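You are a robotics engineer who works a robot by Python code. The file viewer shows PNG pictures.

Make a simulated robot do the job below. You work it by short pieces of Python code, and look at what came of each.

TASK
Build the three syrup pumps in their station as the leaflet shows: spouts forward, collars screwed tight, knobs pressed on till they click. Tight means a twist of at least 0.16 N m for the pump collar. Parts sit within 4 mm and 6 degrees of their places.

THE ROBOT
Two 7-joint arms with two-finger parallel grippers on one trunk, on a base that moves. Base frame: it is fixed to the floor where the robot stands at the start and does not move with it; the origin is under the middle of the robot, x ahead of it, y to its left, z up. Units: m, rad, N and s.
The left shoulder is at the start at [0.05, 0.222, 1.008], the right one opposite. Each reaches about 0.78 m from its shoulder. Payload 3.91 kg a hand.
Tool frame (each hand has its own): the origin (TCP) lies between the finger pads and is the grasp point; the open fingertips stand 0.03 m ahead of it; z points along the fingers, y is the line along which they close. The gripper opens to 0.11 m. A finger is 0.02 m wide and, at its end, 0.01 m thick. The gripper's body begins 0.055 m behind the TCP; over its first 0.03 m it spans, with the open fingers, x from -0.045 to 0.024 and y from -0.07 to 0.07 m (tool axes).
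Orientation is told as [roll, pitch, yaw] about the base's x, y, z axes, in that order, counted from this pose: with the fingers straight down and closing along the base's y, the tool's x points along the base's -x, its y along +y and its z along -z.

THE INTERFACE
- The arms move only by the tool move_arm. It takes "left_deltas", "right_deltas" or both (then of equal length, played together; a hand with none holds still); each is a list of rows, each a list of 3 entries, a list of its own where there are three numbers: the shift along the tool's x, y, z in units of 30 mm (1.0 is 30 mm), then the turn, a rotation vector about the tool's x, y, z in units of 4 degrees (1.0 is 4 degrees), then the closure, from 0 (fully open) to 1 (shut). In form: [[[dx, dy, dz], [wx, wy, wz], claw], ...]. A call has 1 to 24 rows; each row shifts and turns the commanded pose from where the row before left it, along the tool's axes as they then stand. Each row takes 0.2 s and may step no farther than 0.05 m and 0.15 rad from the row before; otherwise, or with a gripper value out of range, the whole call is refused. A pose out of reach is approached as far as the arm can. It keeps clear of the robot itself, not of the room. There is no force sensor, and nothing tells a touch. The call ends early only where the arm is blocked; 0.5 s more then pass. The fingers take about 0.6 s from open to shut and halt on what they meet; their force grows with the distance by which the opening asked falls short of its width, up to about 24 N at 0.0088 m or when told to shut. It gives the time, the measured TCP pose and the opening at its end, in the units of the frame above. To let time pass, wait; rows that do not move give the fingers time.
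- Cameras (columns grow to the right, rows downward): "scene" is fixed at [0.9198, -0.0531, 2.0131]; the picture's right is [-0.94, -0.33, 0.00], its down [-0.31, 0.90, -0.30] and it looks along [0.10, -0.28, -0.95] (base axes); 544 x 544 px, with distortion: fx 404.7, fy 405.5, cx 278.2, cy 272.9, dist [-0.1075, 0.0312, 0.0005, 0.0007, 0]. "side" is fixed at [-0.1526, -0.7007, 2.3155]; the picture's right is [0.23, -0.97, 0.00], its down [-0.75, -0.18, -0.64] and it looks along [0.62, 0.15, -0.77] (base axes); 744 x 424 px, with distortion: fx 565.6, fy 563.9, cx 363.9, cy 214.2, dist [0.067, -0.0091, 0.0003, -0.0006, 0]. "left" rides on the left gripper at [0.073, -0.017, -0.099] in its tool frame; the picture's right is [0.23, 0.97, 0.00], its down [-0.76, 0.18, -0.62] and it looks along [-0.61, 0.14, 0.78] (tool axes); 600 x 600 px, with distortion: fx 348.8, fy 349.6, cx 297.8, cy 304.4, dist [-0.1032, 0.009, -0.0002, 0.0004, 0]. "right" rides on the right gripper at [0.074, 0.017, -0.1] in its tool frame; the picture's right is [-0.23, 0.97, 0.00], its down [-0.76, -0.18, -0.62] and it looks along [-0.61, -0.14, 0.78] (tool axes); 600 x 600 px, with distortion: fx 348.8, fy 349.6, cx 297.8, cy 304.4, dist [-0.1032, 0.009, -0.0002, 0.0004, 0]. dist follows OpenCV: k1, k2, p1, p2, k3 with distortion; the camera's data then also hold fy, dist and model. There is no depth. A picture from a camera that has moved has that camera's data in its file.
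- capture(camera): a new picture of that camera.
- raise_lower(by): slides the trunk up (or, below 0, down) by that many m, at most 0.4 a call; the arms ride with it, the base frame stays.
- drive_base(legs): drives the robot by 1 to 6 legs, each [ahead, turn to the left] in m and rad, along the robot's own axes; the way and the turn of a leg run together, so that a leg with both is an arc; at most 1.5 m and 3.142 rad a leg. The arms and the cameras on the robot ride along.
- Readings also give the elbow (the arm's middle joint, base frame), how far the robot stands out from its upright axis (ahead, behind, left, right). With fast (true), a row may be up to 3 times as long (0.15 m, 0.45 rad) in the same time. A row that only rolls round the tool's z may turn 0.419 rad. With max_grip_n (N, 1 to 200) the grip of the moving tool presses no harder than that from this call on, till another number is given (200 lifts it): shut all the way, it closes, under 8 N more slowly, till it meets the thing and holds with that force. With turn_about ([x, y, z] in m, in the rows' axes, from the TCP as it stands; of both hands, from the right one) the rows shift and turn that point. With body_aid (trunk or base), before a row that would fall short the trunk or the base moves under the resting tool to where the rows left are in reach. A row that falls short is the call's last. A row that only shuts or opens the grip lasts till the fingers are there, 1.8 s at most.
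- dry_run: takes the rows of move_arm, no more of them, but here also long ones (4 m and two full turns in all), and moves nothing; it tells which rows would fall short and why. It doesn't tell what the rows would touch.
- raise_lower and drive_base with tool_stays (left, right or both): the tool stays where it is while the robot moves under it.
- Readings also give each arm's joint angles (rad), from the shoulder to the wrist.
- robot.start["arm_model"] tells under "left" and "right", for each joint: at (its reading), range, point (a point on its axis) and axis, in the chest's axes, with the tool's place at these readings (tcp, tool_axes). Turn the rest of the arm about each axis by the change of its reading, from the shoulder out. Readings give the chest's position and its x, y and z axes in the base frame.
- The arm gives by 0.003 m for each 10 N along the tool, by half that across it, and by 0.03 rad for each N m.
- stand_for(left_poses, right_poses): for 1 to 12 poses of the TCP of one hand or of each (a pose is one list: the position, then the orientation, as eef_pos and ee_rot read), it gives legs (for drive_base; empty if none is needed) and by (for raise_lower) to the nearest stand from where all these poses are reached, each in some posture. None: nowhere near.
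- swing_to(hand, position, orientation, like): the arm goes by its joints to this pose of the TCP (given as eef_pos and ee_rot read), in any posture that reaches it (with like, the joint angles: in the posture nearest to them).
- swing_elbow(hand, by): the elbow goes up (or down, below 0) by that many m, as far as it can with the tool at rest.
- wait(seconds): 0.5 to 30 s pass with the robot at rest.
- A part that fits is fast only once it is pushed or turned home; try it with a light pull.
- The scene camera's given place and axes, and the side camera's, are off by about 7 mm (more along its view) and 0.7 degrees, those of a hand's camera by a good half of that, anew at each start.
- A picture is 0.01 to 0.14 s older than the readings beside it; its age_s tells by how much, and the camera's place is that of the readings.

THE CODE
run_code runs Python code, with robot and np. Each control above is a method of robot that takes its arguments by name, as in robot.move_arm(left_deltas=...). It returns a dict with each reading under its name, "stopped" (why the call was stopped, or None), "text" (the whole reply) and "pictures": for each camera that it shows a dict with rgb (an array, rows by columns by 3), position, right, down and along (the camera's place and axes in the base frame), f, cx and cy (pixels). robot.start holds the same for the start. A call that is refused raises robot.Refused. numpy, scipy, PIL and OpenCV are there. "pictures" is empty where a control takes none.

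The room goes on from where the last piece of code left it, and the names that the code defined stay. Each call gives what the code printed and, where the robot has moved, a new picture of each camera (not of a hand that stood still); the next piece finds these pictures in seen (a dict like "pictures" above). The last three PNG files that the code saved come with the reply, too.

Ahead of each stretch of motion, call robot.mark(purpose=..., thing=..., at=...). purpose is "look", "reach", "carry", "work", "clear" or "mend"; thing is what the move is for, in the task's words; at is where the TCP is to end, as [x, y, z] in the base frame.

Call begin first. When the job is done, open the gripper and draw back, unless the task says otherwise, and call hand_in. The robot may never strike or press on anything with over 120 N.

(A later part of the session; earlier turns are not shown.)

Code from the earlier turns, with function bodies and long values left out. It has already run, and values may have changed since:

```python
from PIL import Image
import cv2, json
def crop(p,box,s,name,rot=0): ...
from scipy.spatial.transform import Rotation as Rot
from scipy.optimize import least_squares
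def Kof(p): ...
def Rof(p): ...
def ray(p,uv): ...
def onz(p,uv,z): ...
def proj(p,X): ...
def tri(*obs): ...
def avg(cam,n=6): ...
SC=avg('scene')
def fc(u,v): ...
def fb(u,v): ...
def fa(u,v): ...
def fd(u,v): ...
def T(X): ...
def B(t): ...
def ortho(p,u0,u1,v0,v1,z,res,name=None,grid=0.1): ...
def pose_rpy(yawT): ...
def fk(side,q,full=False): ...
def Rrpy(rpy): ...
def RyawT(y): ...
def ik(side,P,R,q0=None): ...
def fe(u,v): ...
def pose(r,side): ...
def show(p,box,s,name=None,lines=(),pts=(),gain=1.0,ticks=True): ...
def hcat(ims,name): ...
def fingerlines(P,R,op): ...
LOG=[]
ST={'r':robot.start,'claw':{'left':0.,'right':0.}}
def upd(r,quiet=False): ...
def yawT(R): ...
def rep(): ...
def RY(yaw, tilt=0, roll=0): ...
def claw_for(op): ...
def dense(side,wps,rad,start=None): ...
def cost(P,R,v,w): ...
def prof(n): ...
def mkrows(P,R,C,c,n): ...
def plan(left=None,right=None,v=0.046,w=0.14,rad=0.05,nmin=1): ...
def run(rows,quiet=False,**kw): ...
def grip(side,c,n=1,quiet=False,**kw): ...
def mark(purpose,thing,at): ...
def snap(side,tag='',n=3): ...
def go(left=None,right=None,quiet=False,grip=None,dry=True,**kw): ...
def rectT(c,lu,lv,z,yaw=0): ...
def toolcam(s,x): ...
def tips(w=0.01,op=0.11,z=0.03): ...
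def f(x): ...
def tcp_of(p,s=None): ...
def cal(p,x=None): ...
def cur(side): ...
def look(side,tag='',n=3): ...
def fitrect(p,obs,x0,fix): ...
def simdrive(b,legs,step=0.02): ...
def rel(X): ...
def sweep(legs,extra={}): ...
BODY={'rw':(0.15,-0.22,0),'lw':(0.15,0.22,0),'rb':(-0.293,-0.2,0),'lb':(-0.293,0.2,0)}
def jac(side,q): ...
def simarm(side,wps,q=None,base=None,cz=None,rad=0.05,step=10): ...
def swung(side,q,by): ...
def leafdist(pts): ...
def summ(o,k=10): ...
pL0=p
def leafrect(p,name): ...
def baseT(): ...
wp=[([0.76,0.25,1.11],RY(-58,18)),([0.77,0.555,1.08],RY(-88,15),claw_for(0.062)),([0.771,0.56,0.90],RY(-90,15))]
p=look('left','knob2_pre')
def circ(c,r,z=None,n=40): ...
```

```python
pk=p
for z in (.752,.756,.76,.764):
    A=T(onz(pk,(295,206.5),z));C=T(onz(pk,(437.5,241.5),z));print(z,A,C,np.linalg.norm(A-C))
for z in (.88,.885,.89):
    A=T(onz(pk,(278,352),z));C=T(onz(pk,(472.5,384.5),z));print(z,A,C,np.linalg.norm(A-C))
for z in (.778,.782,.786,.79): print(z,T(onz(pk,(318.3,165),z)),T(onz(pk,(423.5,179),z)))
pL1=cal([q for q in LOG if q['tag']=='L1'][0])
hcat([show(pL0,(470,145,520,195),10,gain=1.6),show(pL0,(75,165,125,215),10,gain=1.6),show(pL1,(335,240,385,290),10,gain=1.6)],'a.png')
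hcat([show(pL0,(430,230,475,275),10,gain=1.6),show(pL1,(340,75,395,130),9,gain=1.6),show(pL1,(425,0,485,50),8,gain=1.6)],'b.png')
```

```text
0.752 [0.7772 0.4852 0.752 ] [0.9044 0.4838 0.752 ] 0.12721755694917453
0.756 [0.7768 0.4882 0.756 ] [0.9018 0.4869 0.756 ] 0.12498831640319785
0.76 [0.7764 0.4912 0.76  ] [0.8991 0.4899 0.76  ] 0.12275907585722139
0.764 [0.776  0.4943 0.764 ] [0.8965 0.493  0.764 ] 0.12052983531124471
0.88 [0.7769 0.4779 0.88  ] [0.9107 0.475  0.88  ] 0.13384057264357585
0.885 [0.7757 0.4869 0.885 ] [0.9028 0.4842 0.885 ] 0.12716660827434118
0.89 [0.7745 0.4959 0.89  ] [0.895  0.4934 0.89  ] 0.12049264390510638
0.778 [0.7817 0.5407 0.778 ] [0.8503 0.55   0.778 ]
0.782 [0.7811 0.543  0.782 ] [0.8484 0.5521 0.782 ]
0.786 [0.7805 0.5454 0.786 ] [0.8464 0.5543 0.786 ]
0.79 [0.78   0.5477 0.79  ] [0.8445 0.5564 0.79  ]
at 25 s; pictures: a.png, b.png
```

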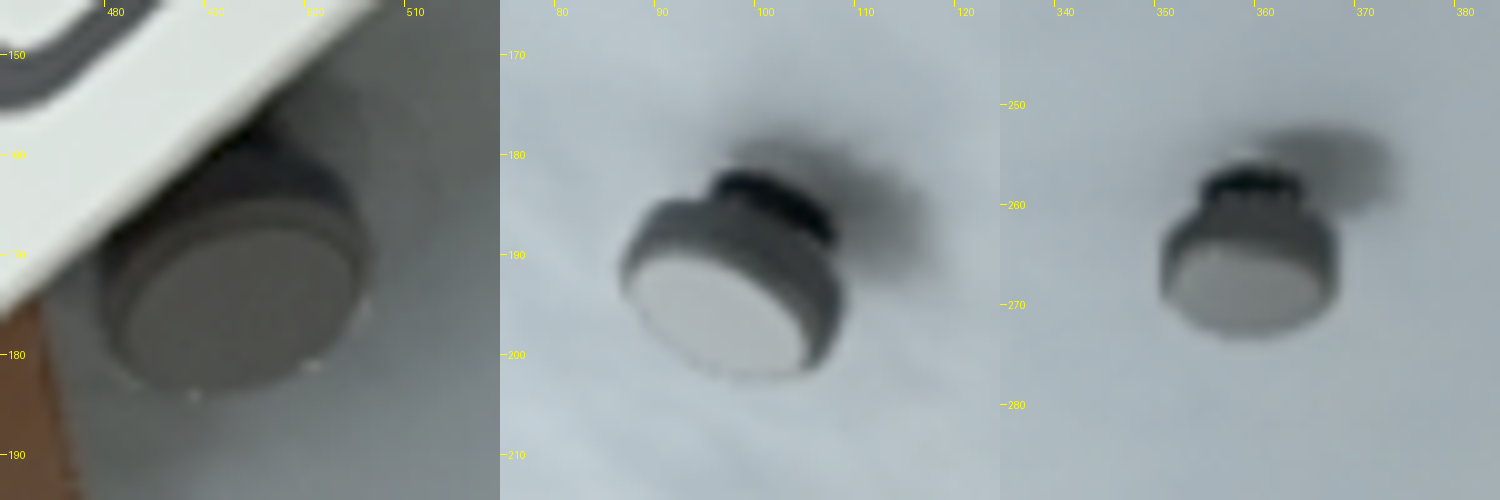

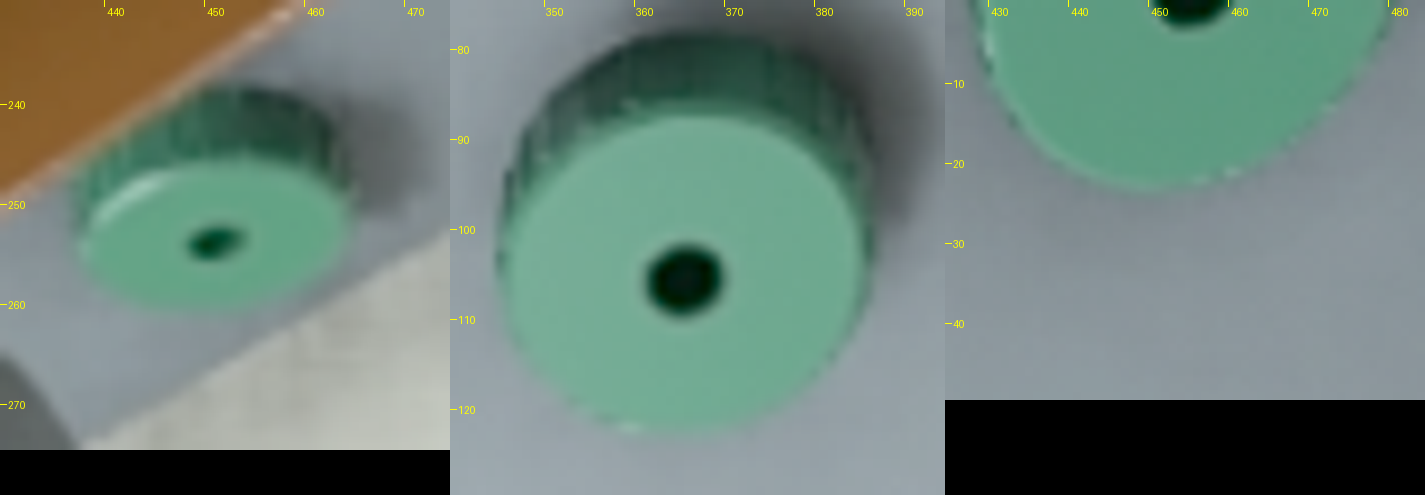

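```python
def triT(*o):
    X,e=tri(*o);return T(X),e
print('knob2',triT((pL0,(493.7,175.7)),(pk,(318.3,165))))
print('knob1',triT((pL0,(96,196)),(pL1,(359.3,268.6))))
print('col3',T(onz(pL0,(451.3,253.8),.777)),'col2',T(onz(pL1,(365.6,105.7),.777)))
print('jar',triT((pL0,(483,217)),(pk,(278,352))))
def body(P,R,name=''):
    pts=np.array([(x,y,z) for x in(-.045,.024) for y in(-.07,.07) for z in(-.055,-.085)]+[(.073+a,b*1.0,-.099+c) for a in(-.02,.025) for b in(-.04,.04) for c in(-.02,.02)])
    W=np.array(P)+pts@R.T;print(name,'body',W[:8].min(0),W[:8].max(0),'cam',W[8:].min(0),W[8:].max(0))
body([0.781,0.549,0.793],RY(-90,15))
```

```text
knob2 (array([0.7807, 0.5453, 0.7859]), [0.0001, 0.0001])
knob1 (array([1.1555, 0.0099, 0.7754]), [0.0003, 0.0003])
col3 [0.9557 0.6448 0.777 ] col2 [0.7931 0.0113 0.777 ]
jar (array([0.7762, 0.4935, 0.8894]), [0.0015, 0.0015])
 body [0.711  0.5198 0.8399] [0.851  0.5942 0.8868] cam [0.741  0.6206 0.8439] [0.821  0.6745 0.8942]
at 25 s; pictures: none, as the robot has not moved
```

```python
Rk=RY(-90,15)
g=np.array([0.7807,0.545,0.778])-0.017*Rk[:,2]
go(left=[(g+[0,0.002,0.04],Rk),(g,Rk)],v=0.035,rad=0.03,quiet=True)
p0=look('left','knob2_at');print(cur('left')[0],g)
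grip('left',1.0)
p=look('left','knob2_grip')
hcat([show(q,(170,130,430,360),2.8,lines=[circ((.7807,.545,.785),.015)],gain=1.8) for q in(p0,p)],'a.png')
```

```text
[0.7829 0.5463 0.7938] [0.7807 0.5494 0.7944]
left T [0.781  0.5473 0.7935] yaw -90.2 zaxis [-0.0037 -0.2609 -0.9653] op 0.0363 elb [0.5842 0.5681 1.1841] q [1.604, 1.489, -2.576, 1.131, 2.508, -0.785, -1.916]
right T [ 0.3383 -0.2435  1.0622] yaw -31.9 zaxis [-0.0037  0.0035 -1.    ] op 0.0856 elb [ 0.0679 -0.3261  1.204 ] q [1.501, 1.426, -1.283, 2.327, -1.422, 1.737, -2.222]
t 27.6 baseT [0.2418 0.1718] head -31.5 chest z 1.2013 out [0.35, 0.293, 0.705, 0.578]
at 28 s; pictures: scene, left, side, a.png
```

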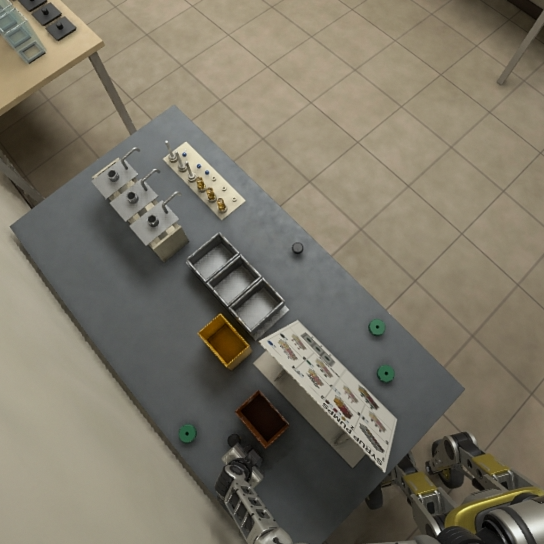

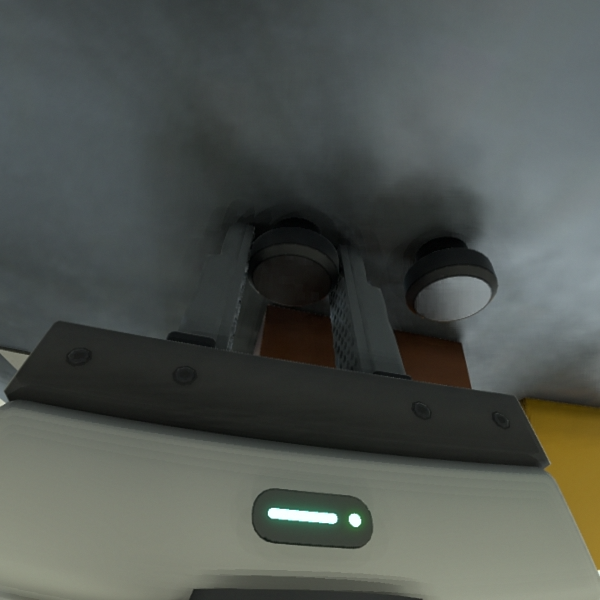

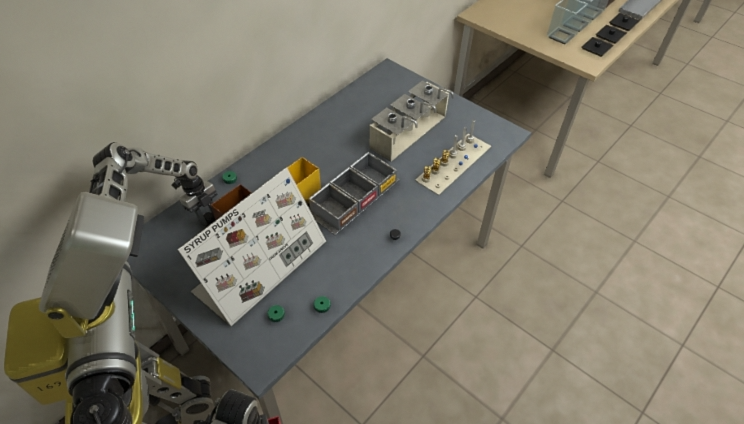

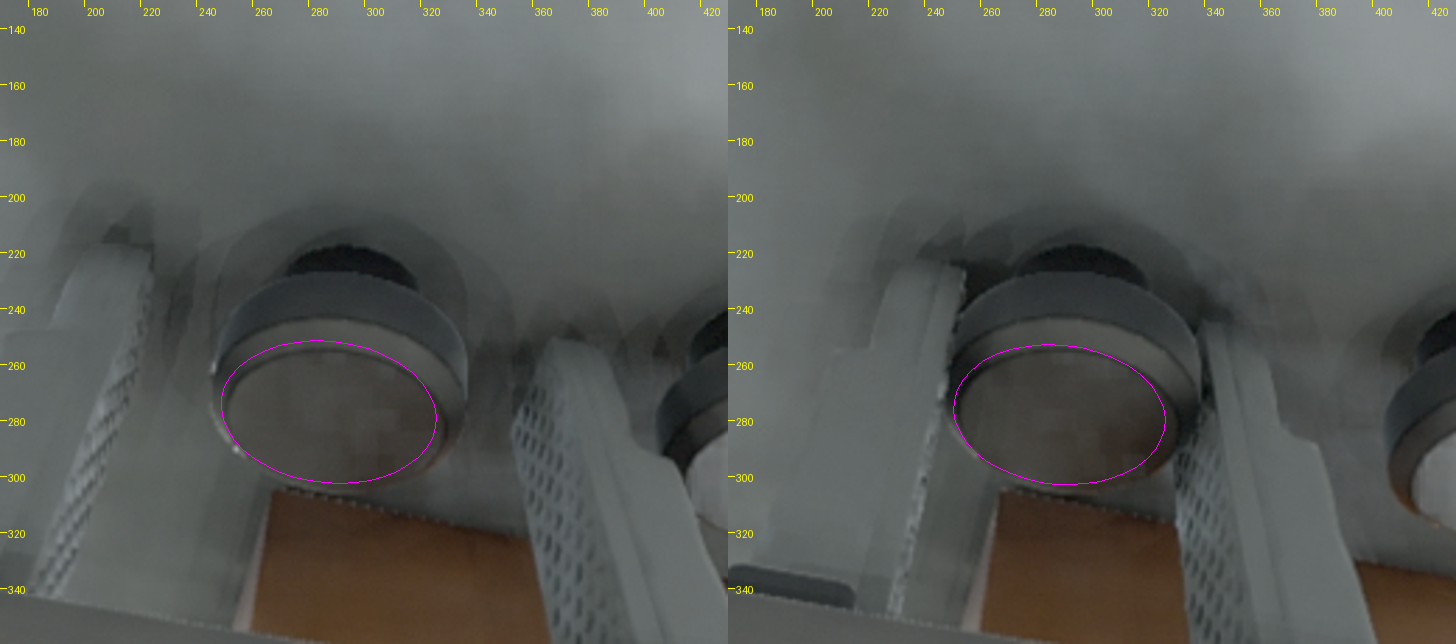

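```python
P,R=cur('left');zk=P[2];print(P)
Rz=lambda a:Rot.from_euler('z',a,degrees=True).as_matrix()
mark('carry','knob',[0.62,0.01,zk])
wp=[([0.777,0.555,1.11],RY(-88,15)),([0.70,0.17,1.11],RY(-62,15)),([0.62,0.01,0.87],Rz(45)@R),([0.62,0.01,zk+0.012],Rz(45)@R)]
o=simarm('left',wp,rad=0.1);summ(o);print(min(leafdist(x[1]) for x in o),max(x[1][3][1] for x in o))
print(robot.dry_run(**{k:v[:24] for k,v in plan(left=wp,rad=0.1).items()})['text'],len(plan(left=wp,rad=0.1)['left_deltas']))
```

```text
[0.7822 0.5482 0.7951]
[0.7811 0.5471 0.7943] elb [0.5836 0.5666 1.1855] leaf 0.210 q [ 1.6   1.49 -2.58  1.13  2.51 -0.78 -1.92] LIM 
[0.7791 0.5511 0.9521] elb [0.4928 0.6149 1.1742] leaf 0.224 q [ 1.85  1.88 -1.96  1.43  1.77 -1.41 -1.47]  
[0.7712 0.5244 1.0901] elb [0.4995 0.613  1.1798] leaf 0.224 q [ 1.92  1.85 -1.56  1.54  1.72 -1.83 -1.24]  
[0.7385 0.3625 1.11  ] elb [0.5328 0.5994 1.1924] leaf 0.221 q [ 1.92  1.73 -1.56  2.01  1.79 -1.69 -0.43]  
[0.7013 0.1916 1.095 ] elb [0.6322 0.5161 1.232 ] leaf 0.210 q [ 1.87  1.27 -1.61  2.18  1.68 -1.48  0.39]  
[0.66 0.09 0.99] elb [0.6865 0.4102 1.2136] leaf 0.168 q [ 1.65  0.88 -1.76  2.17  1.32 -1.27  0.95]  
[0.6296 0.0292 0.8938] elb [0.6939 0.3227 1.1603] leaf 0.123 q [ 1.43  0.57 -1.85  1.98  1.05 -1.21  1.3 ]  
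[0.62   0.01   0.8385] elb [0.6851 0.2949 1.1275] leaf 0.100 q [ 1.32  0.47 -1.9   1.84  0.95 -1.14  1.33]  
[0.62   0.01   0.8071] elb [0.6795 0.2905 1.1105] leaf 0.085 q [ 1.26  0.44 -1.93  1.77  0.89 -1.09  1.34]  
0.0853854854520483 0.6160570248757558
every row is in reach 24
at 28 s; pictures: scene, side
```

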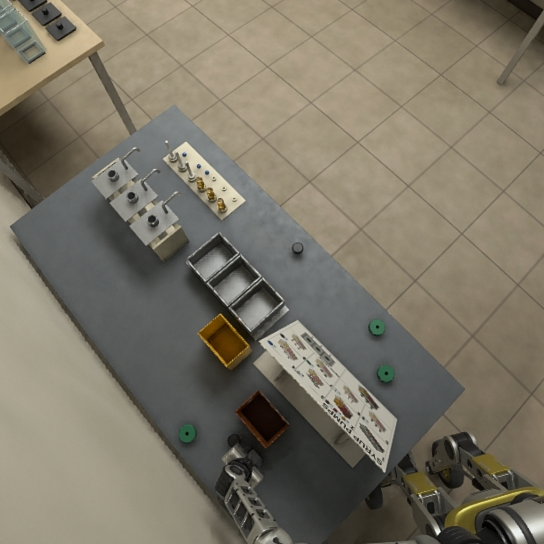

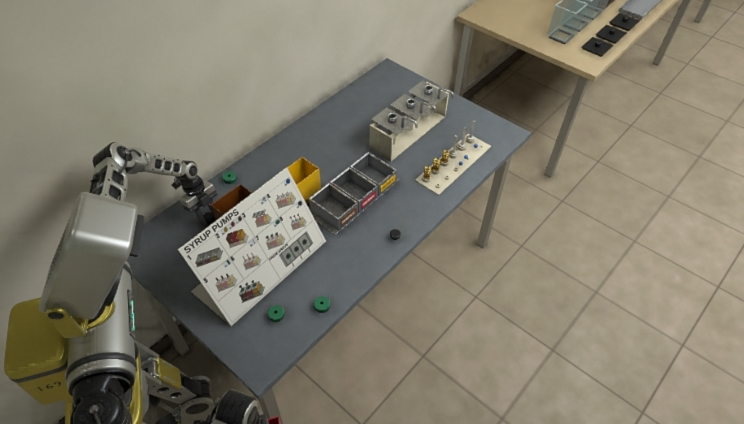

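```python
for pos in[(0.53,-0.005),(0.62,-0.005),(0.70,-0.005)]:
  for a in(0,45,90,130):
    wp=[([0.777,0.555,1.11],RY(-88,15)),([0.70,0.17,1.11],RY(-88+a*.55,15)),([*pos,0.87],Rz(a)@R),([*pos,zk],Rz(a)@R)]
    o=simarm('left',wp,rad=0.1,step=20);print(pos,a,'%.3f'%min(leafdist(x[1]) for x in o),o[-1][1][3],o[-1][0].round(2))
```

```text
(0.53, -0.005) 0 0.093 [0.6715 0.2633 1.1032] [ 1.25  0.34 -2.01  1.83  0.91 -0.95  0.73]
(0.53, -0.005) 45 0.109 [0.6606 0.2346 1.0982] [ 1.24  0.24 -2.02  1.83  0.8  -1.18  1.64]
(0.53, -0.005) 90 0.126 [0.645  0.2007 1.0978] [ 1.24  0.11 -2.01  1.72  0.95 -1.36  2.37]
(0.53, -0.005) 130 0.131 [0.6352 0.1846 1.0967] [ 1.24  0.05 -1.98  1.58  1.15 -1.43  2.93]
(0.62, -0.005) 0 0.090 [0.6813 0.2908 1.1161] [ 1.29  0.45 -1.96  1.65  1.13 -0.85  0.37]
(0.62, -0.005) 45 0.095 [0.6759 0.2704 1.1109] [ 1.27  0.37 -1.97  1.68  0.92 -1.04  1.35]
(0.62, -0.005) 90 0.114 [0.6647 0.2359 1.1078] [ 1.27  0.25 -1.96  1.59  0.99 -1.25  2.11]
(0.62, -0.005) 130 0.124 [0.654  0.2131 1.1045] [ 1.26  0.17 -1.93  1.43  1.17 -1.37  2.66]
(0.7, -0.005) 0 0.089 [0.6828 0.2963 1.1184] [ 1.29  0.47 -1.91  1.4   1.38 -0.81  0.  ]
(0.7, -0.005) 45 0.095 [0.6804 0.283  1.1173] [ 1.29  0.42 -1.93  1.47  1.08 -0.94  1.05]
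(0.7, -0.005) 90 0.109 [0.6712 0.2503 1.1128] [ 1.28  0.31 -1.92  1.38  1.07 -1.15  1.85]
(0.7, -0.005) 130 0.122 [0.659  0.2219 1.1075] [ 1.27  0.2  -1.89  1.2   1.21 -1.3   2.4 ]
at 28 s; pictures: none, as the robot has not moved
```

```python
mark('carry','knob',[0.60,0.0,zk])
Rp=Rz(90)@R
wp=[([0.777,0.555,1.11],RY(-85,15)),([0.69,0.16,1.11],RY(-35,15)),([0.60,0.0,0.88],Rp),([0.60,0.0,zk+0.015],Rp)]
go(left=wp,rad=0.1)
p=look('left','knob2_carry');print(cur('left'))
```

```text
left T [0.603  0.0004 0.8079] yaw -0.3 zaxis [ 0.2638 -0.0052 -0.9646] op 0.0363 elb [0.6601 0.2554 1.0754] q [1.15, 0.304, -1.784, 1.681, 0.876, -1.421, 2.08]
right T [ 0.3382 -0.2436  1.0624] yaw -31.9 zaxis [-0.0037  0.0035 -1.    ] op 0.0856 elb [ 0.0679 -0.3272  1.2001] q [1.503, 1.424, -1.281, 2.327, -1.421, 1.738, -2.222]
t 32.7 baseT [0.2418 0.1718] head -31.5 chest z 1.1995 out [0.434, 0.293, 0.352, 0.578]
(array([0.6023, 0.0008, 0.8089]), array([[-0.9652,  0.0075,  0.2615],
       [ 0.0068,  1.    , -0.0033],
       [-0.2615, -0.0014, -0.9652]]))
at 33 s; pictures: scene, left, side
```

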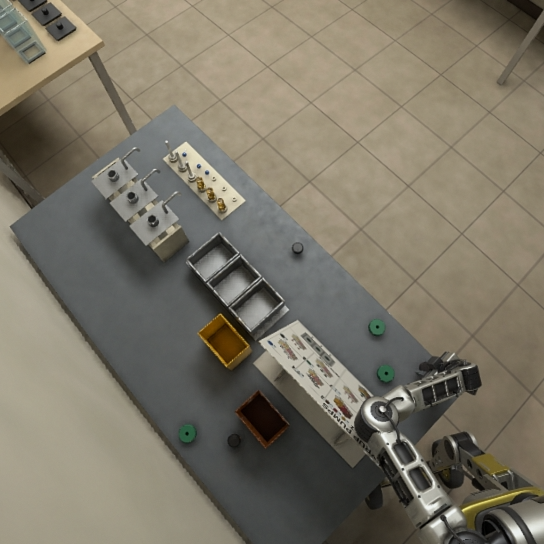

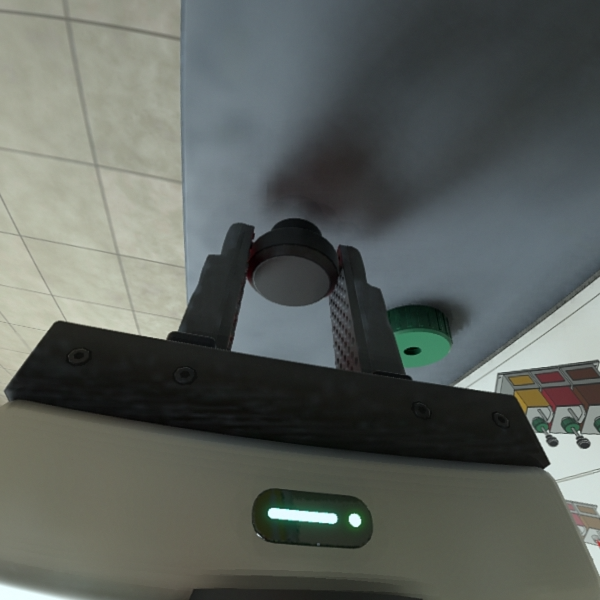

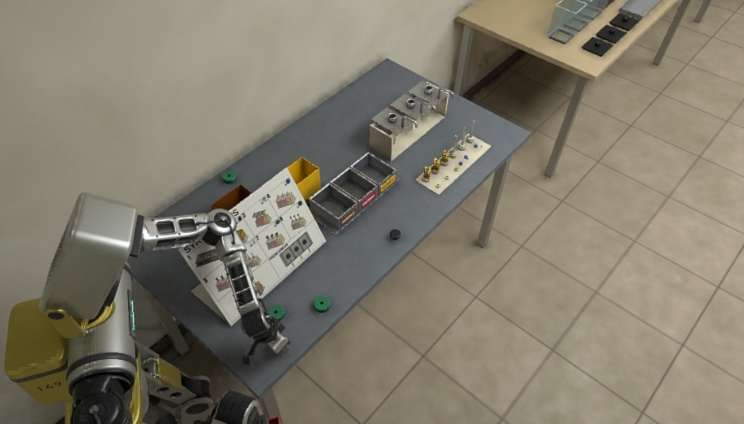

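```python
def diffimg(a,b,box,s=3):
    d=np.abs(a['rgb'].astype(int)-b['rgb'].astype(int)).sum(2).clip(0,255).astype(np.uint8)
    return Image.fromarray(d).crop(box).resize(((box[2]-box[0])*s,(box[3]-box[1])*s)).convert('RGB')
upd(robot.swing_elbow(hand='left',by=0.07))
P,R=cur('left');print(P)
go(left=[([P[0],P[1],zk+0.0003],Rp)],v=0.01,quiet=True);print(cur('left')[0])
mark('clear','knob',[0.60,0.0,0.86])
grip('left',claw_for(0.058))
p=look('left','knob2_rel')
hcat([diffimg(avg('scene',3),SC,(240,300,460,500)),show(p,(170,130,430,360),2.6,gain=1.8)],'a.png')
```

```text
left T [0.6031 0.0004 0.8077] yaw -0.3 zaxis [ 0.2638 -0.0052 -0.9646] op 0.0363 elb [0.6672 0.2106 1.1542] q [1.45, 0.182, -2.15, 1.682, 1.108, -1.148, 2.264]
right T [ 0.3381 -0.2437  1.0621] yaw -31.9 zaxis [-0.0037  0.0035 -1.    ] op 0.0856 elb [ 0.0653 -0.3277  1.1992] q [1.503, 1.424, -1.281, 2.327, -1.419, 1.74, -2.222]
t 33.7 baseT [0.2417 0.1718] head -31.5 chest z 1.1989 out [0.434, 0.293, 0.323, 0.578]
[0.6024 0.0009 0.8088]
[0.6016 0.0019 0.7945]
left T [0.6021 0.0006 0.7935] yaw 0.1 zaxis [ 0.26   -0.0036 -0.9656] op 0.0575 elb [0.666  0.2105 1.1402] q [1.414, 0.173, -2.157, 1.649, 1.086, -1.138, 2.267]
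right T [ 0.3383 -0.2435  1.0622] yaw -31.9 zaxis [-0.0037  0.0035 -1.    ] op 0.0856 elb [ 0.0684 -0.325   1.201 ] q [1.503, 1.424, -1.281, 2.327, -1.419, 1.74, -2.222]
t 35.1 baseT [0.2418 0.1718] head -31.5 chest z 1.199 out [0.433, 0.293, 0.321, 0.578]
at 35 s; pictures: scene, left, side, a.png
```

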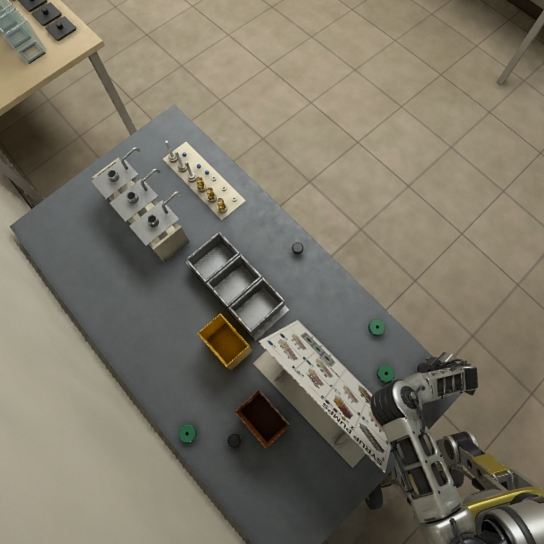

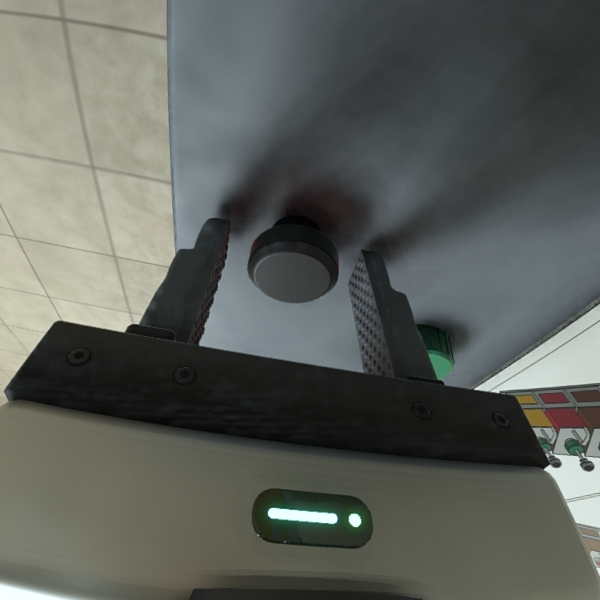

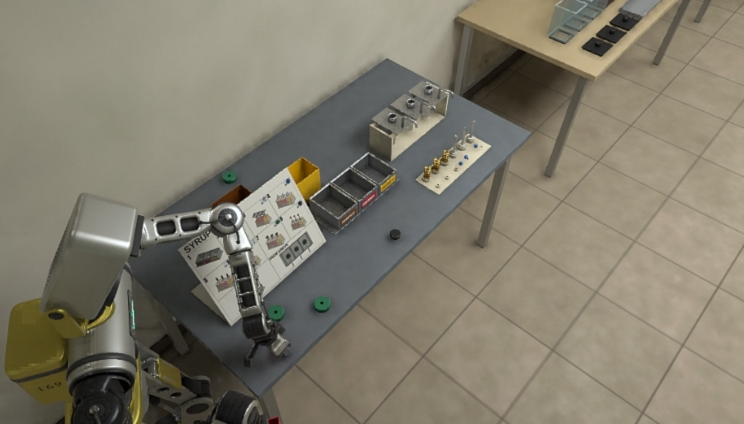

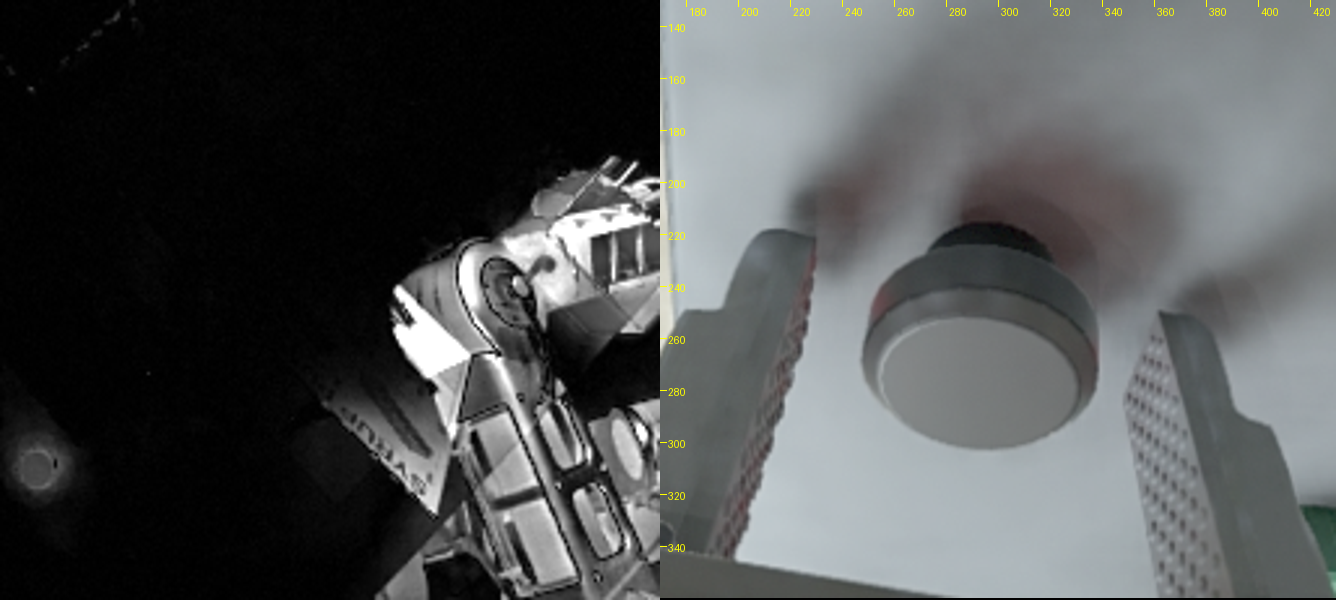

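```python
Rk=RY(-60,22);g=np.array([0.8464,0.5543,0.778])-0.017*Rk[:,2];body(g,Rk)
mark('reach','knob',g)
wp=[([0.60,0.0,0.88],None),([0.69,0.16,1.11],RY(-20,18)),([0.82,0.56,1.11],RY(-58,22),claw_for(0.062)),(g+[0,0.002,0.05],Rk)]
o=simarm('left',wp,rad=0.1);print(min(leafdist(x[1]) for x in o),max(x[1][3][1] for x in o),o[-1][0])
go(left=wp,rad=[0.04,0.1,0.12])
p=look('left','knob3_pre')
show(p,(170,60,430,360),3,'a.png',lines=[circ((.8464,.5543,.785),.015)],gain=1.8);
```

```text
body [0.7555 0.5065 0.8358] [0.9144 0.6417 0.8894] cam [0.7409 0.608  0.8303] [0.8385 0.6971 0.8842]
0.14637243050217333 0.6050752128280354 [ 2.7251  1.8032 -3.0458  1.008   1.9623 -1.0414 -1.2978]
left T [0.8433 0.5611 0.8421] yaw -60.0 zaxis [ 0.1889 -0.3246 -0.9268] op 0.0615 elb [0.5815 0.5702 1.1877] q [1.74, 1.51, -2.58, 1.0, 2.625, -0.824, -1.539]
right T [ 0.3382 -0.2435  1.0622] yaw -31.9 zaxis [-0.0037  0.0035 -1.    ] op 0.0856 elb [ 0.0667 -0.3269  1.2025] q [1.499, 1.426, -1.285, 2.328, -1.424, 1.735, -2.222]
t 40.6 baseT [0.2418 0.1718] head -31.5 chest z 1.2014 out [0.349, 0.293, 0.735, 0.578]
at 41 s; pictures: scene, left, side, a.png
```

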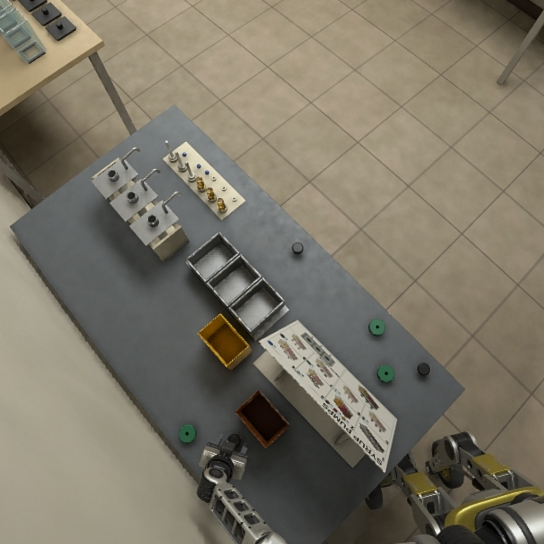

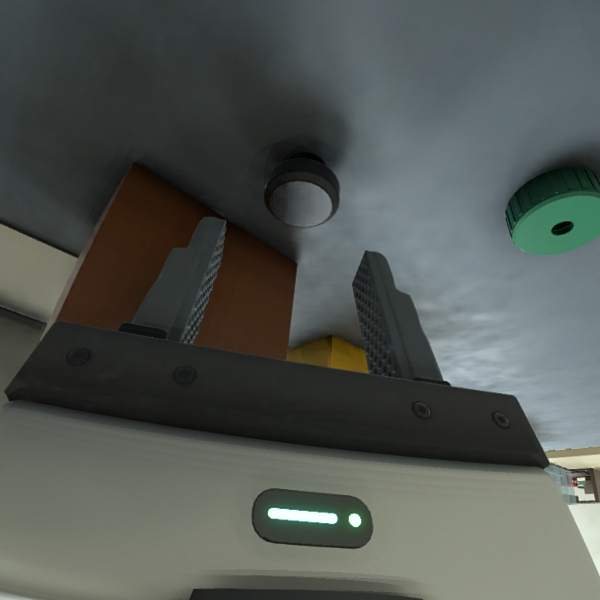

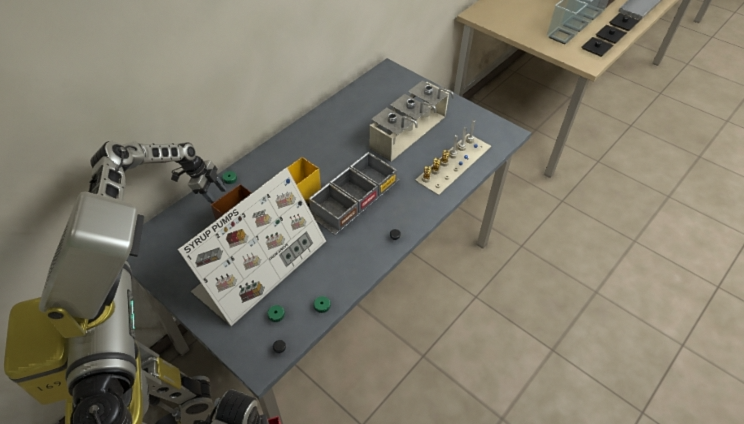

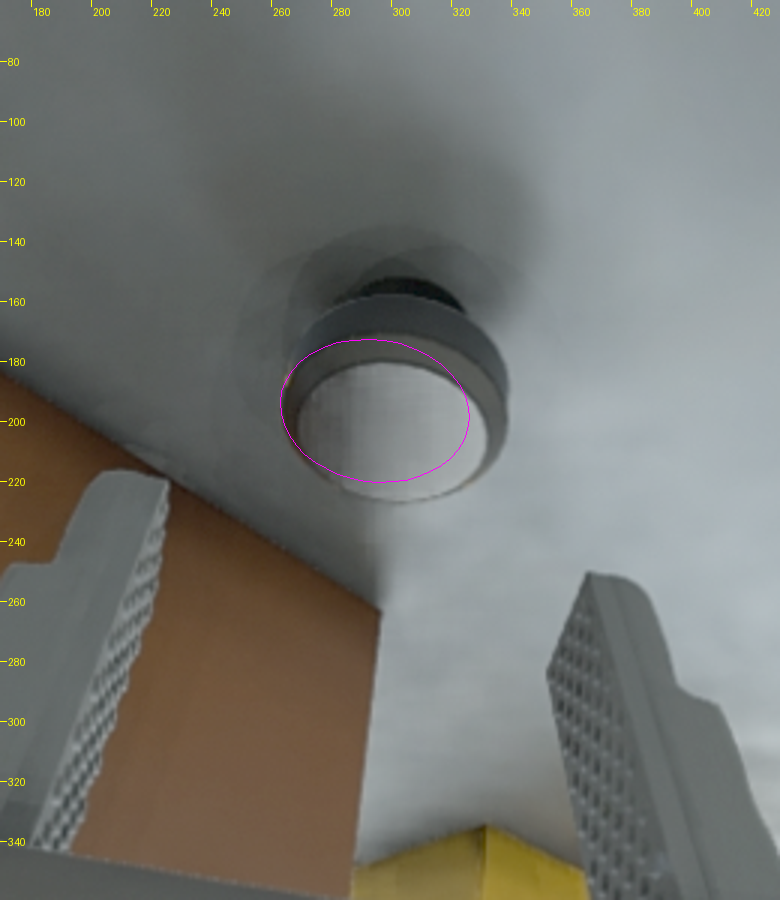

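```python
from scipy.ndimage import map_coordinates, gaussian_filter
def gray(p,ch=None):
    a=p['rgb'].astype(float);a=255*(a/255)**(1/1.5)
    return a
def edges(p,curve,srch=5,pol=0,sig=0.7,thr=1.0,mask=None):
    uv=proj(p,curve);t=np.gradient(uv,axis=0);t/=np.linalg.norm(t,axis=1)[:,None]+1e-9;n=np.stack([t[:,1],-t[:,0]],1)
    c=uv.mean(0)
    if np.mean(np.sum((uv-c)*n,1))<0:n=-n
    G=gaussian_filter(gray(p),(sig,sig,0));s=np.arange(-srch,srch+.01,.25);out=[]
    for i in range(len(uv)):
        if mask is not None and not mask[i]: continue
        xy=uv[i]+s[:,None]*n[i]
        if xy.min()<1 or xy.max()>598: continue
        pr=np.stack([map_coordinates(G[...,k],[xy[:,1],xy[:,0]],order=3,prefilter=False) for k in range(3)],1);d=np.gradient(pr,.25,axis=0)
        g=np.linalg.norm(d,axis=1)/1.73 if pol==0 else pol*d.mean(1)
        j=np.argmax(g)
        if 0<j<len(s)-1 and g[j]>thr:
            dd=(g[j-1]-g[j+1])/(2*(g[j-1]-2*g[j]+g[j+1])-1e-9);out.append(uv[i]+(s[j]+dd*.25)*n[i])
    return np.array(out)
def rays(p,uv):
    n=cv2.undistortPointsIter(np.array(uv,float)[:,None],Kof(p),np.array(p['dist'],float),None,None,(3,50,1e-9))[:,0]
    return np.c_[n,np.ones(len(n))]@Rof(p).T
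def onzT(p,uv,z):
    d=rays(p,np.atleast_2d(uv));o=np.array(p['position']);return T(o+d*((z-o[2])/d[:,2])[:,None])
def fitcirc(p,c,r,pol=0,srch=5,fixr=False,mask=None,thr=1.0,its=3):
    c=np.array(c,float)
    for it in range(its):
        e=edges(p,circ(c,r,n=72),srch if it==0 else min(srch,2.5),pol,mask=mask,thr=thr);X=onzT(p,e,c[2])[:,:2]
        s=least_squares(lambda x:(np.linalg.norm(X-x[:2],axis=1)-(r if fixr else x[2]))*1e3,[c[0],c[1],r],loss='cauchy',f_scale=0.15)
        c[:2]=s.x[:2];r=r if fixr else s.x[2]
    return c,r,float(np.median(np.abs(s.fun))),len(e)
def L(tag): return cal([q for q in LOG if q['tag']==tag][-1])
obs3={'knob2_pre':(424.5,179),'knob2_at':(451,297),'knob2_grip':(451,297),'knob3_pre':(300.5,203.5)}
ims=[];O=[]
for t,uv in obs3.items():
    q=L(t);c,r,e,n=fitcirc(q,onzT(q,uv,.785)[0],.015,pol=-1);print(t,c,r,e,n,T(tcp_of(q)[0])-T(q['P']));O.append((q,proj(q,B(c))[0]))
    ims.append(show(q,(int(uv[0])-50,int(uv[1])-50,int(uv[0])+50,int(uv[1])+50),3.6,lines=[circ(c,r)],gain=1.8))
print(triT(*O));hcat(ims,'a.png')
```

```text
knob2_pre [0.8473 0.553  0.785 ] 0.015155208274322497 0.09759269662495441 73 [-0.0005  0.0007 -0.0003]
knob2_at [0.8478 0.5521 0.785 ] 0.015022363878908271 0.11639871314071161 70 [ 0.0015 -0.0006  0.0005]
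knob2_grip [0.8485 0.5523 0.785 ] 0.015208079252189475 0.09403735654982259 73 [0.0012 0.0009 0.0016]
knob3_pre [0.8513 0.5531 0.785 ] 0.014941599730823315 0.10304307654662379 73 [0.0019 0.0006 0.0007]
(array([0.8483, 0.5532, 0.7856]), [0.0011, 0.0011, 0.0004, 0.0025])
at 41 s; pictures: a.png
```

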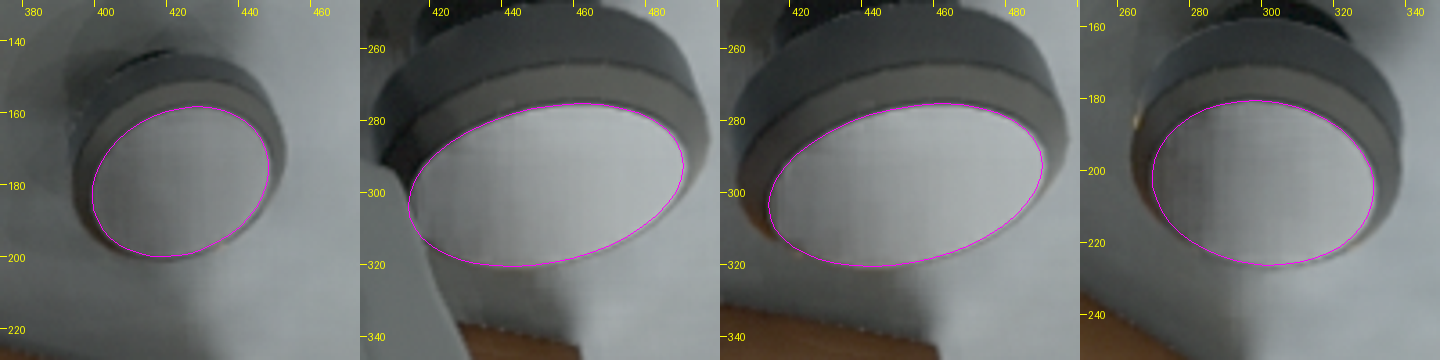

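```python
g=np.array([0.8513,0.5531,0.778])-0.017*Rk[:,2]
go(left=[(g,Rk)],v=0.025,quiet=True)
grip('left',1.0)
p=look('left','knob3_grip');P,R=cur('left');zk=pose(ST['r'],'left')[0][2];print(P,g)
c,r_,e,n=fitcirc(p,[.8513,.5531,.785],.015,pol=-1);print(c,r_,e,R.T@(c-P))
assert 0.033<ST['r']['left_opening']<0.039
Rp=Rz(60)@R
mark('carry','knob',[0.69,-0.005,zk])
go(left=[([0.825,0.565,1.11],RY(-56,22)),([0.74,0.16,1.11],RY(-25,22)),([0.69,-0.005,0.91],Rp)],rad=0.1)
o=simarm('left',[([0.69,-0.005,zk],Rp)]);summ(o)
```

```text
left T [0.8467 0.5569 0.7957] yaw -60.0 zaxis [ 0.1854 -0.3234 -0.9279] op 0.0365 elb [0.6036 0.5485 1.1601] q [1.171, 1.379, -2.194, 0.848, 2.869, -0.792, -1.691]
right T [ 0.3383 -0.2435  1.0622] yaw -31.9 zaxis [-0.0037  0.0035 -1.    ] op 0.0856 elb [ 0.0696 -0.3266  1.1999] q [1.504, 1.424, -1.279, 2.325, -1.417, 1.742, -2.222]
t 42.4 baseT [0.2418 0.1718] head -31.5 chest z 1.1985 out [0.35, 0.293, 0.73, 0.578]
[0.8467 0.5594 0.7963] [0.8481 0.5586 0.7938]
[0.849  0.5549 0.785 ] 0.014959370039465784 0.08960431913665988 [-0.0005 -0.0003  0.0124]
left T [ 0.6906 -0.0072  0.9095] yaw 0.1 zaxis [ 0.3672 -0.0045 -0.9301] op 0.0365 elb [0.676  0.277  1.1072] q [1.215, 0.394, -1.51, 1.677, 0.873, -1.621, 1.829]
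right T [ 0.3383 -0.2435  1.0622] yaw -31.9 zaxis [-0.0037  0.0035 -1.    ] op 0.0856 elb [ 0.0661 -0.3274  1.2032] q [1.496, 1.426, -1.286, 2.328, -1.428, 1.731, -2.224]
t 47.3 baseT [0.2418 0.1718] head -31.5 chest z 1.2022 out [0.507, 0.293, 0.375, 0.578]
[ 0.688  -0.0069  0.9094] elb [0.674  0.2767 1.1049] leaf 0.086 q [ 1.22  0.39 -1.51  1.68  0.87 -1.62  1.83]  
[ 0.689  -0.0059  0.8525] elb [0.6639 0.2749 1.0807] leaf 0.068 q [ 1.13  0.37 -1.57  1.58  0.79 -1.51  1.83]  
[ 0.69   -0.005   0.7957] elb [0.6503 0.269  1.057 ] leaf 0.058 q [ 1.05  0.33 -1.62  1.45  0.71 -1.39  1.83]
at 47 s; pictures: scene, left, side
```

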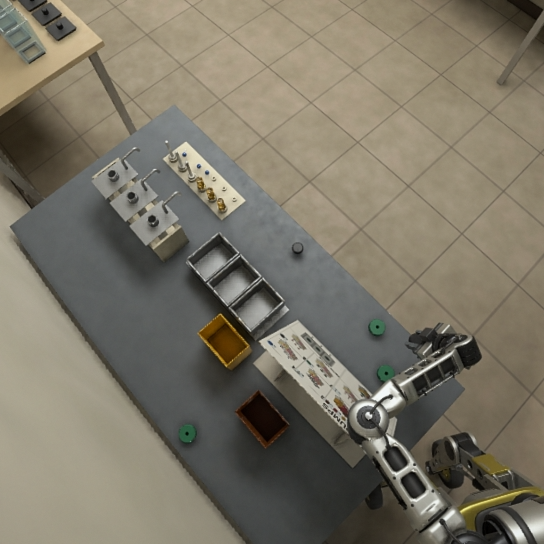

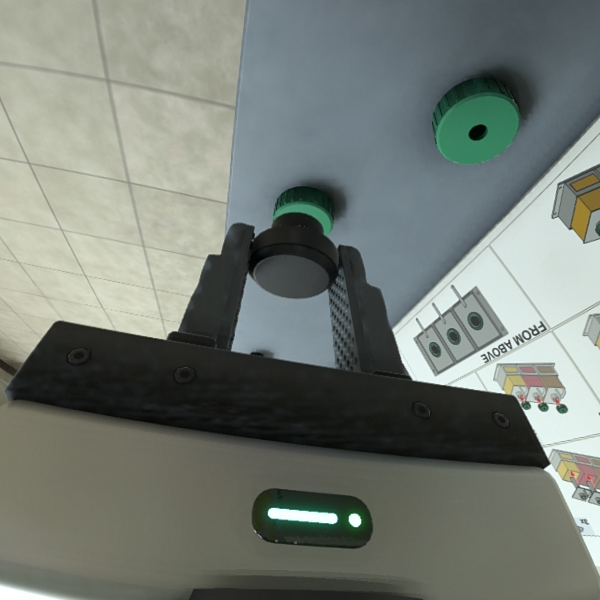

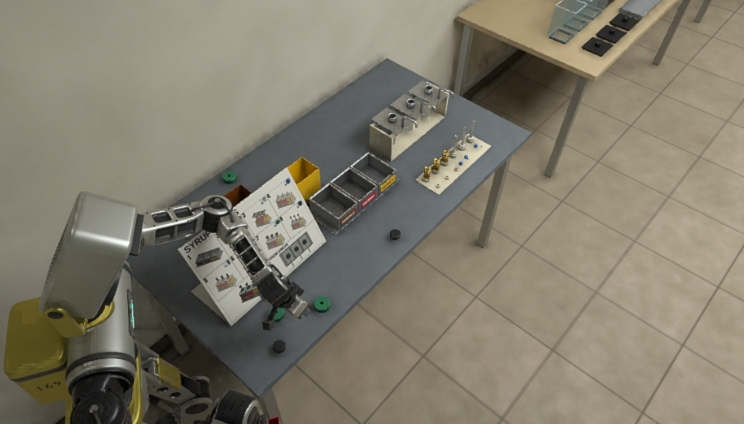

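```python
upd(robot.swing_elbow(hand='left',by=0.10),True)
o=simarm('left',[([0.69,-0.005,zk],Rp)]);summ(o,20)
go(left=[([0.69,-0.005,zk+0.012],Rp)],v=0.035,quiet=True)
P,R=cur('left');ze=pose(ST['r'],'left')[0][2];print(P,ze,zk)
go(left=[(P+[0,0,zk-ze],Rp)],v=0.01,quiet=True)
mark('clear','knob',[0.69,0.0,0.88])
grip('left',claw_for(0.058))
p=look('left','knob3_rel')
q=L('knob3_pre');c,r_,e,n=fitcirc(q,onzT(q,(562,228),.777)[0],.005,pol=1);print('collar3',c,r_,triT((q,proj(q,B(c))[0]),(pL0,(451.3,253.8))))
hcat([diffimg(avg('scene',3),SC,(240,300,460,500)),show(q,(490,150,600,270),5,lines=[circ(c,r_),circ(c,.026),circ(c,.026,.755)],gain=1.8)],'a.png')
```

```text
[ 0.6891 -0.0065  0.9101] elb [0.684  0.2491 1.2059] leaf 0.175 q [ 1.61  0.32 -2.01  1.68  1.19 -1.29  2.03]  
[ 0.69   -0.005   0.7957] elb [0.6687 0.2269 1.1365] leaf 0.139 q [ 1.38  0.23 -2.12  1.45  1.02 -1.12  2.07]  
[ 0.6901 -0.0084  0.8091] 0.8079 0.7957
left T [ 0.6907 -0.0069  0.7948] yaw 0.2 zaxis [ 0.3709 -0.0057 -0.9286] op 0.0586 elb [0.67   0.2259 1.1341] q [1.382, 0.227, -2.117, 1.449, 1.025, -1.115, 2.077]
right T [ 0.3382 -0.2436  1.0622] yaw -31.9 zaxis [-0.0037  0.0035 -1.    ] op 0.0856 elb [ 0.0646 -0.3282  1.202 ] q [1.496, 1.426, -1.286, 2.328, -1.428, 1.731, -2.222]
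t 51.1 baseT [0.2418 0.1718] head -31.5 chest z 1.2019 out [0.513, 0.293, 0.343, 0.578]
collar3 [0.9596 0.6406 0.777 ] 0.005374708280533717 (array([0.9527, 0.6408, 0.7812]), [0.0007, 0.0007])
at 51 s; pictures: scene, left, side, a.png
```

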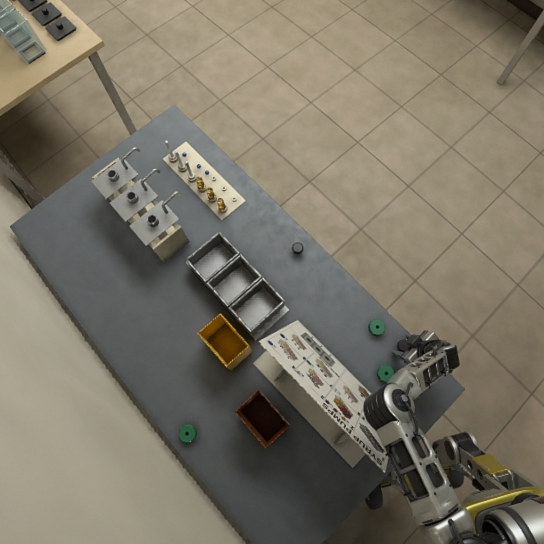

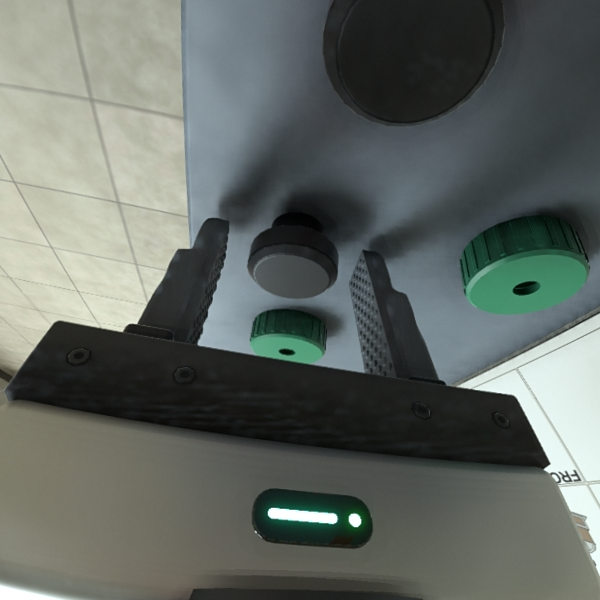

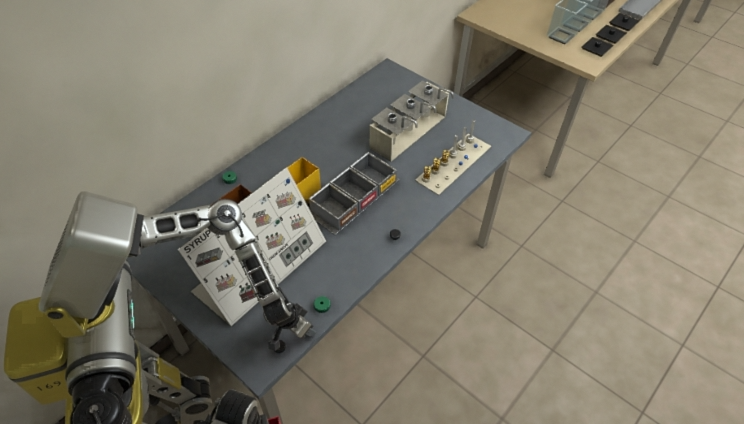

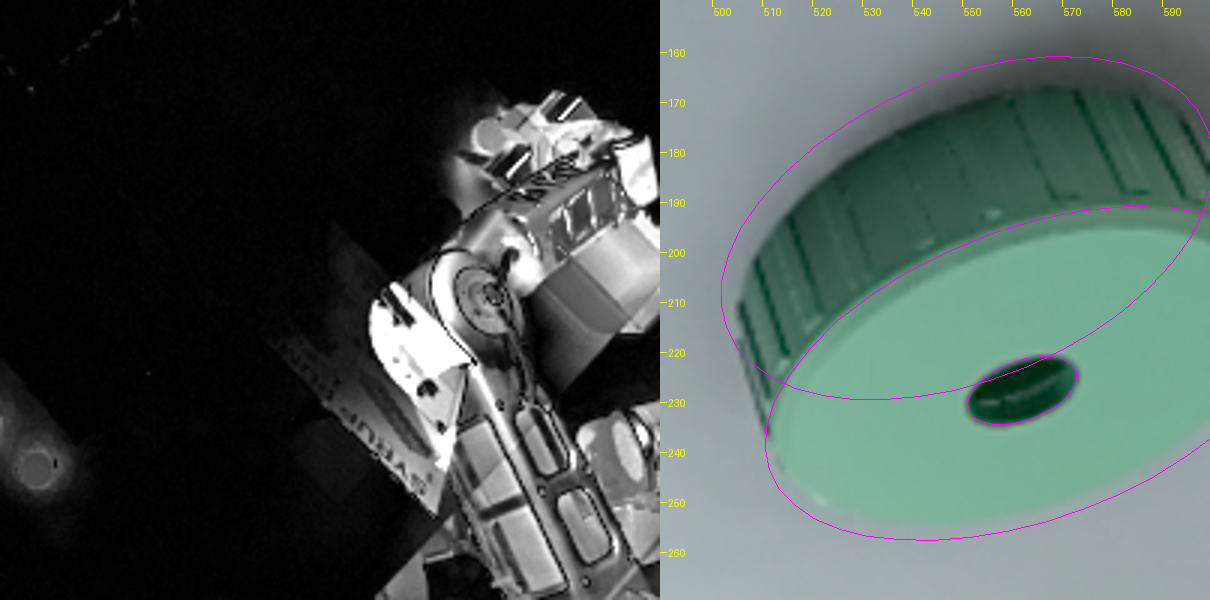

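```python
def longrows(side,wps,n=24,rad=0.1):
    P,R,C=dense(side,wps,rad);return {side+'_deltas':mkrows(P,R,C,cost(P,R,.046,.14),n)}
for yaw,tilt in[(28,30),(28,35),(20,36),(28,40),(15,40)]:
    Rk=RY(yaw,tilt);g=np.array([0.958,0.641,0.768])-0.018*Rk[:,2]
    wp=[([0.69,-0.005,0.88],None),([0.75,0.16,1.11],RY(5,25)),([0.86,0.56,1.10],Rk),(g-0.07*Rk[:,2]+[0,0,.02],Rk),(g,Rk)]
    o=simarm('left',wp,rad=0.1);print(yaw,tilt,g,o[-1][0].round(2),o[-1][3],robot.dry_run(**longrows('left',wp))['text'][:300]);body(g,Rk)
```

```text
28 30 [0.9501 0.6368 0.7836] [ 0.99  1.15 -2.15  0.55  2.45 -0.36  0.23] 0.01579129451791227 every row is in reach
 body [0.8613 0.5453 0.8192] [0.993  0.704  0.8797] cam [0.8038 0.5337 0.803 ] [0.8934 0.632  0.8601]
28 35 [0.9489 0.6362 0.7827] [ 0.9   1.06 -2.03  0.38  2.34 -0.34  0.27] 4.9699887669846156e-05 every row is in reach
 body [0.8556 0.5422 0.814 ] [0.9864 0.7005 0.8782] cam [0.799  0.5311 0.7912] [0.8893 0.6298 0.8498]
20 36 [0.9481 0.6374 0.7826] [ 0.82  1.09 -1.86  0.38  2.51 -0.32 -0.12] 3.421858129555703e-05 every row is in reach
 body [0.8589 0.5479 0.813 ] [0.9758 0.7046 0.8778] cam [0.7941 0.5488 0.7889] [0.8778 0.6444 0.8477]
28 40 [0.9478 0.6356 0.7818] [ 1.15  0.89 -3.23  0.54  1.26  0.19  2.32] 1.8307529179438024e-05 every row is in reach
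 body [0.8504 0.5395 0.8085] [0.9799 0.697  0.8758] cam [0.7952 0.5291 0.7793] [0.8859 0.628  0.8389]
15 40 [0.9468 0.638  0.7818] [ 3.46  2.15 -3.34  0.46  1.25 -0.46 -0.12] 1.7083439033087848e-05 every row is in reach
 body [0.8582 0.5515 0.8085] [0.9641 0.7054 0.8758] cam [0.7901 0.5601 0.7793] [0.8689 0.653  0.8389]
at 51 s; pictures: scene, side
```

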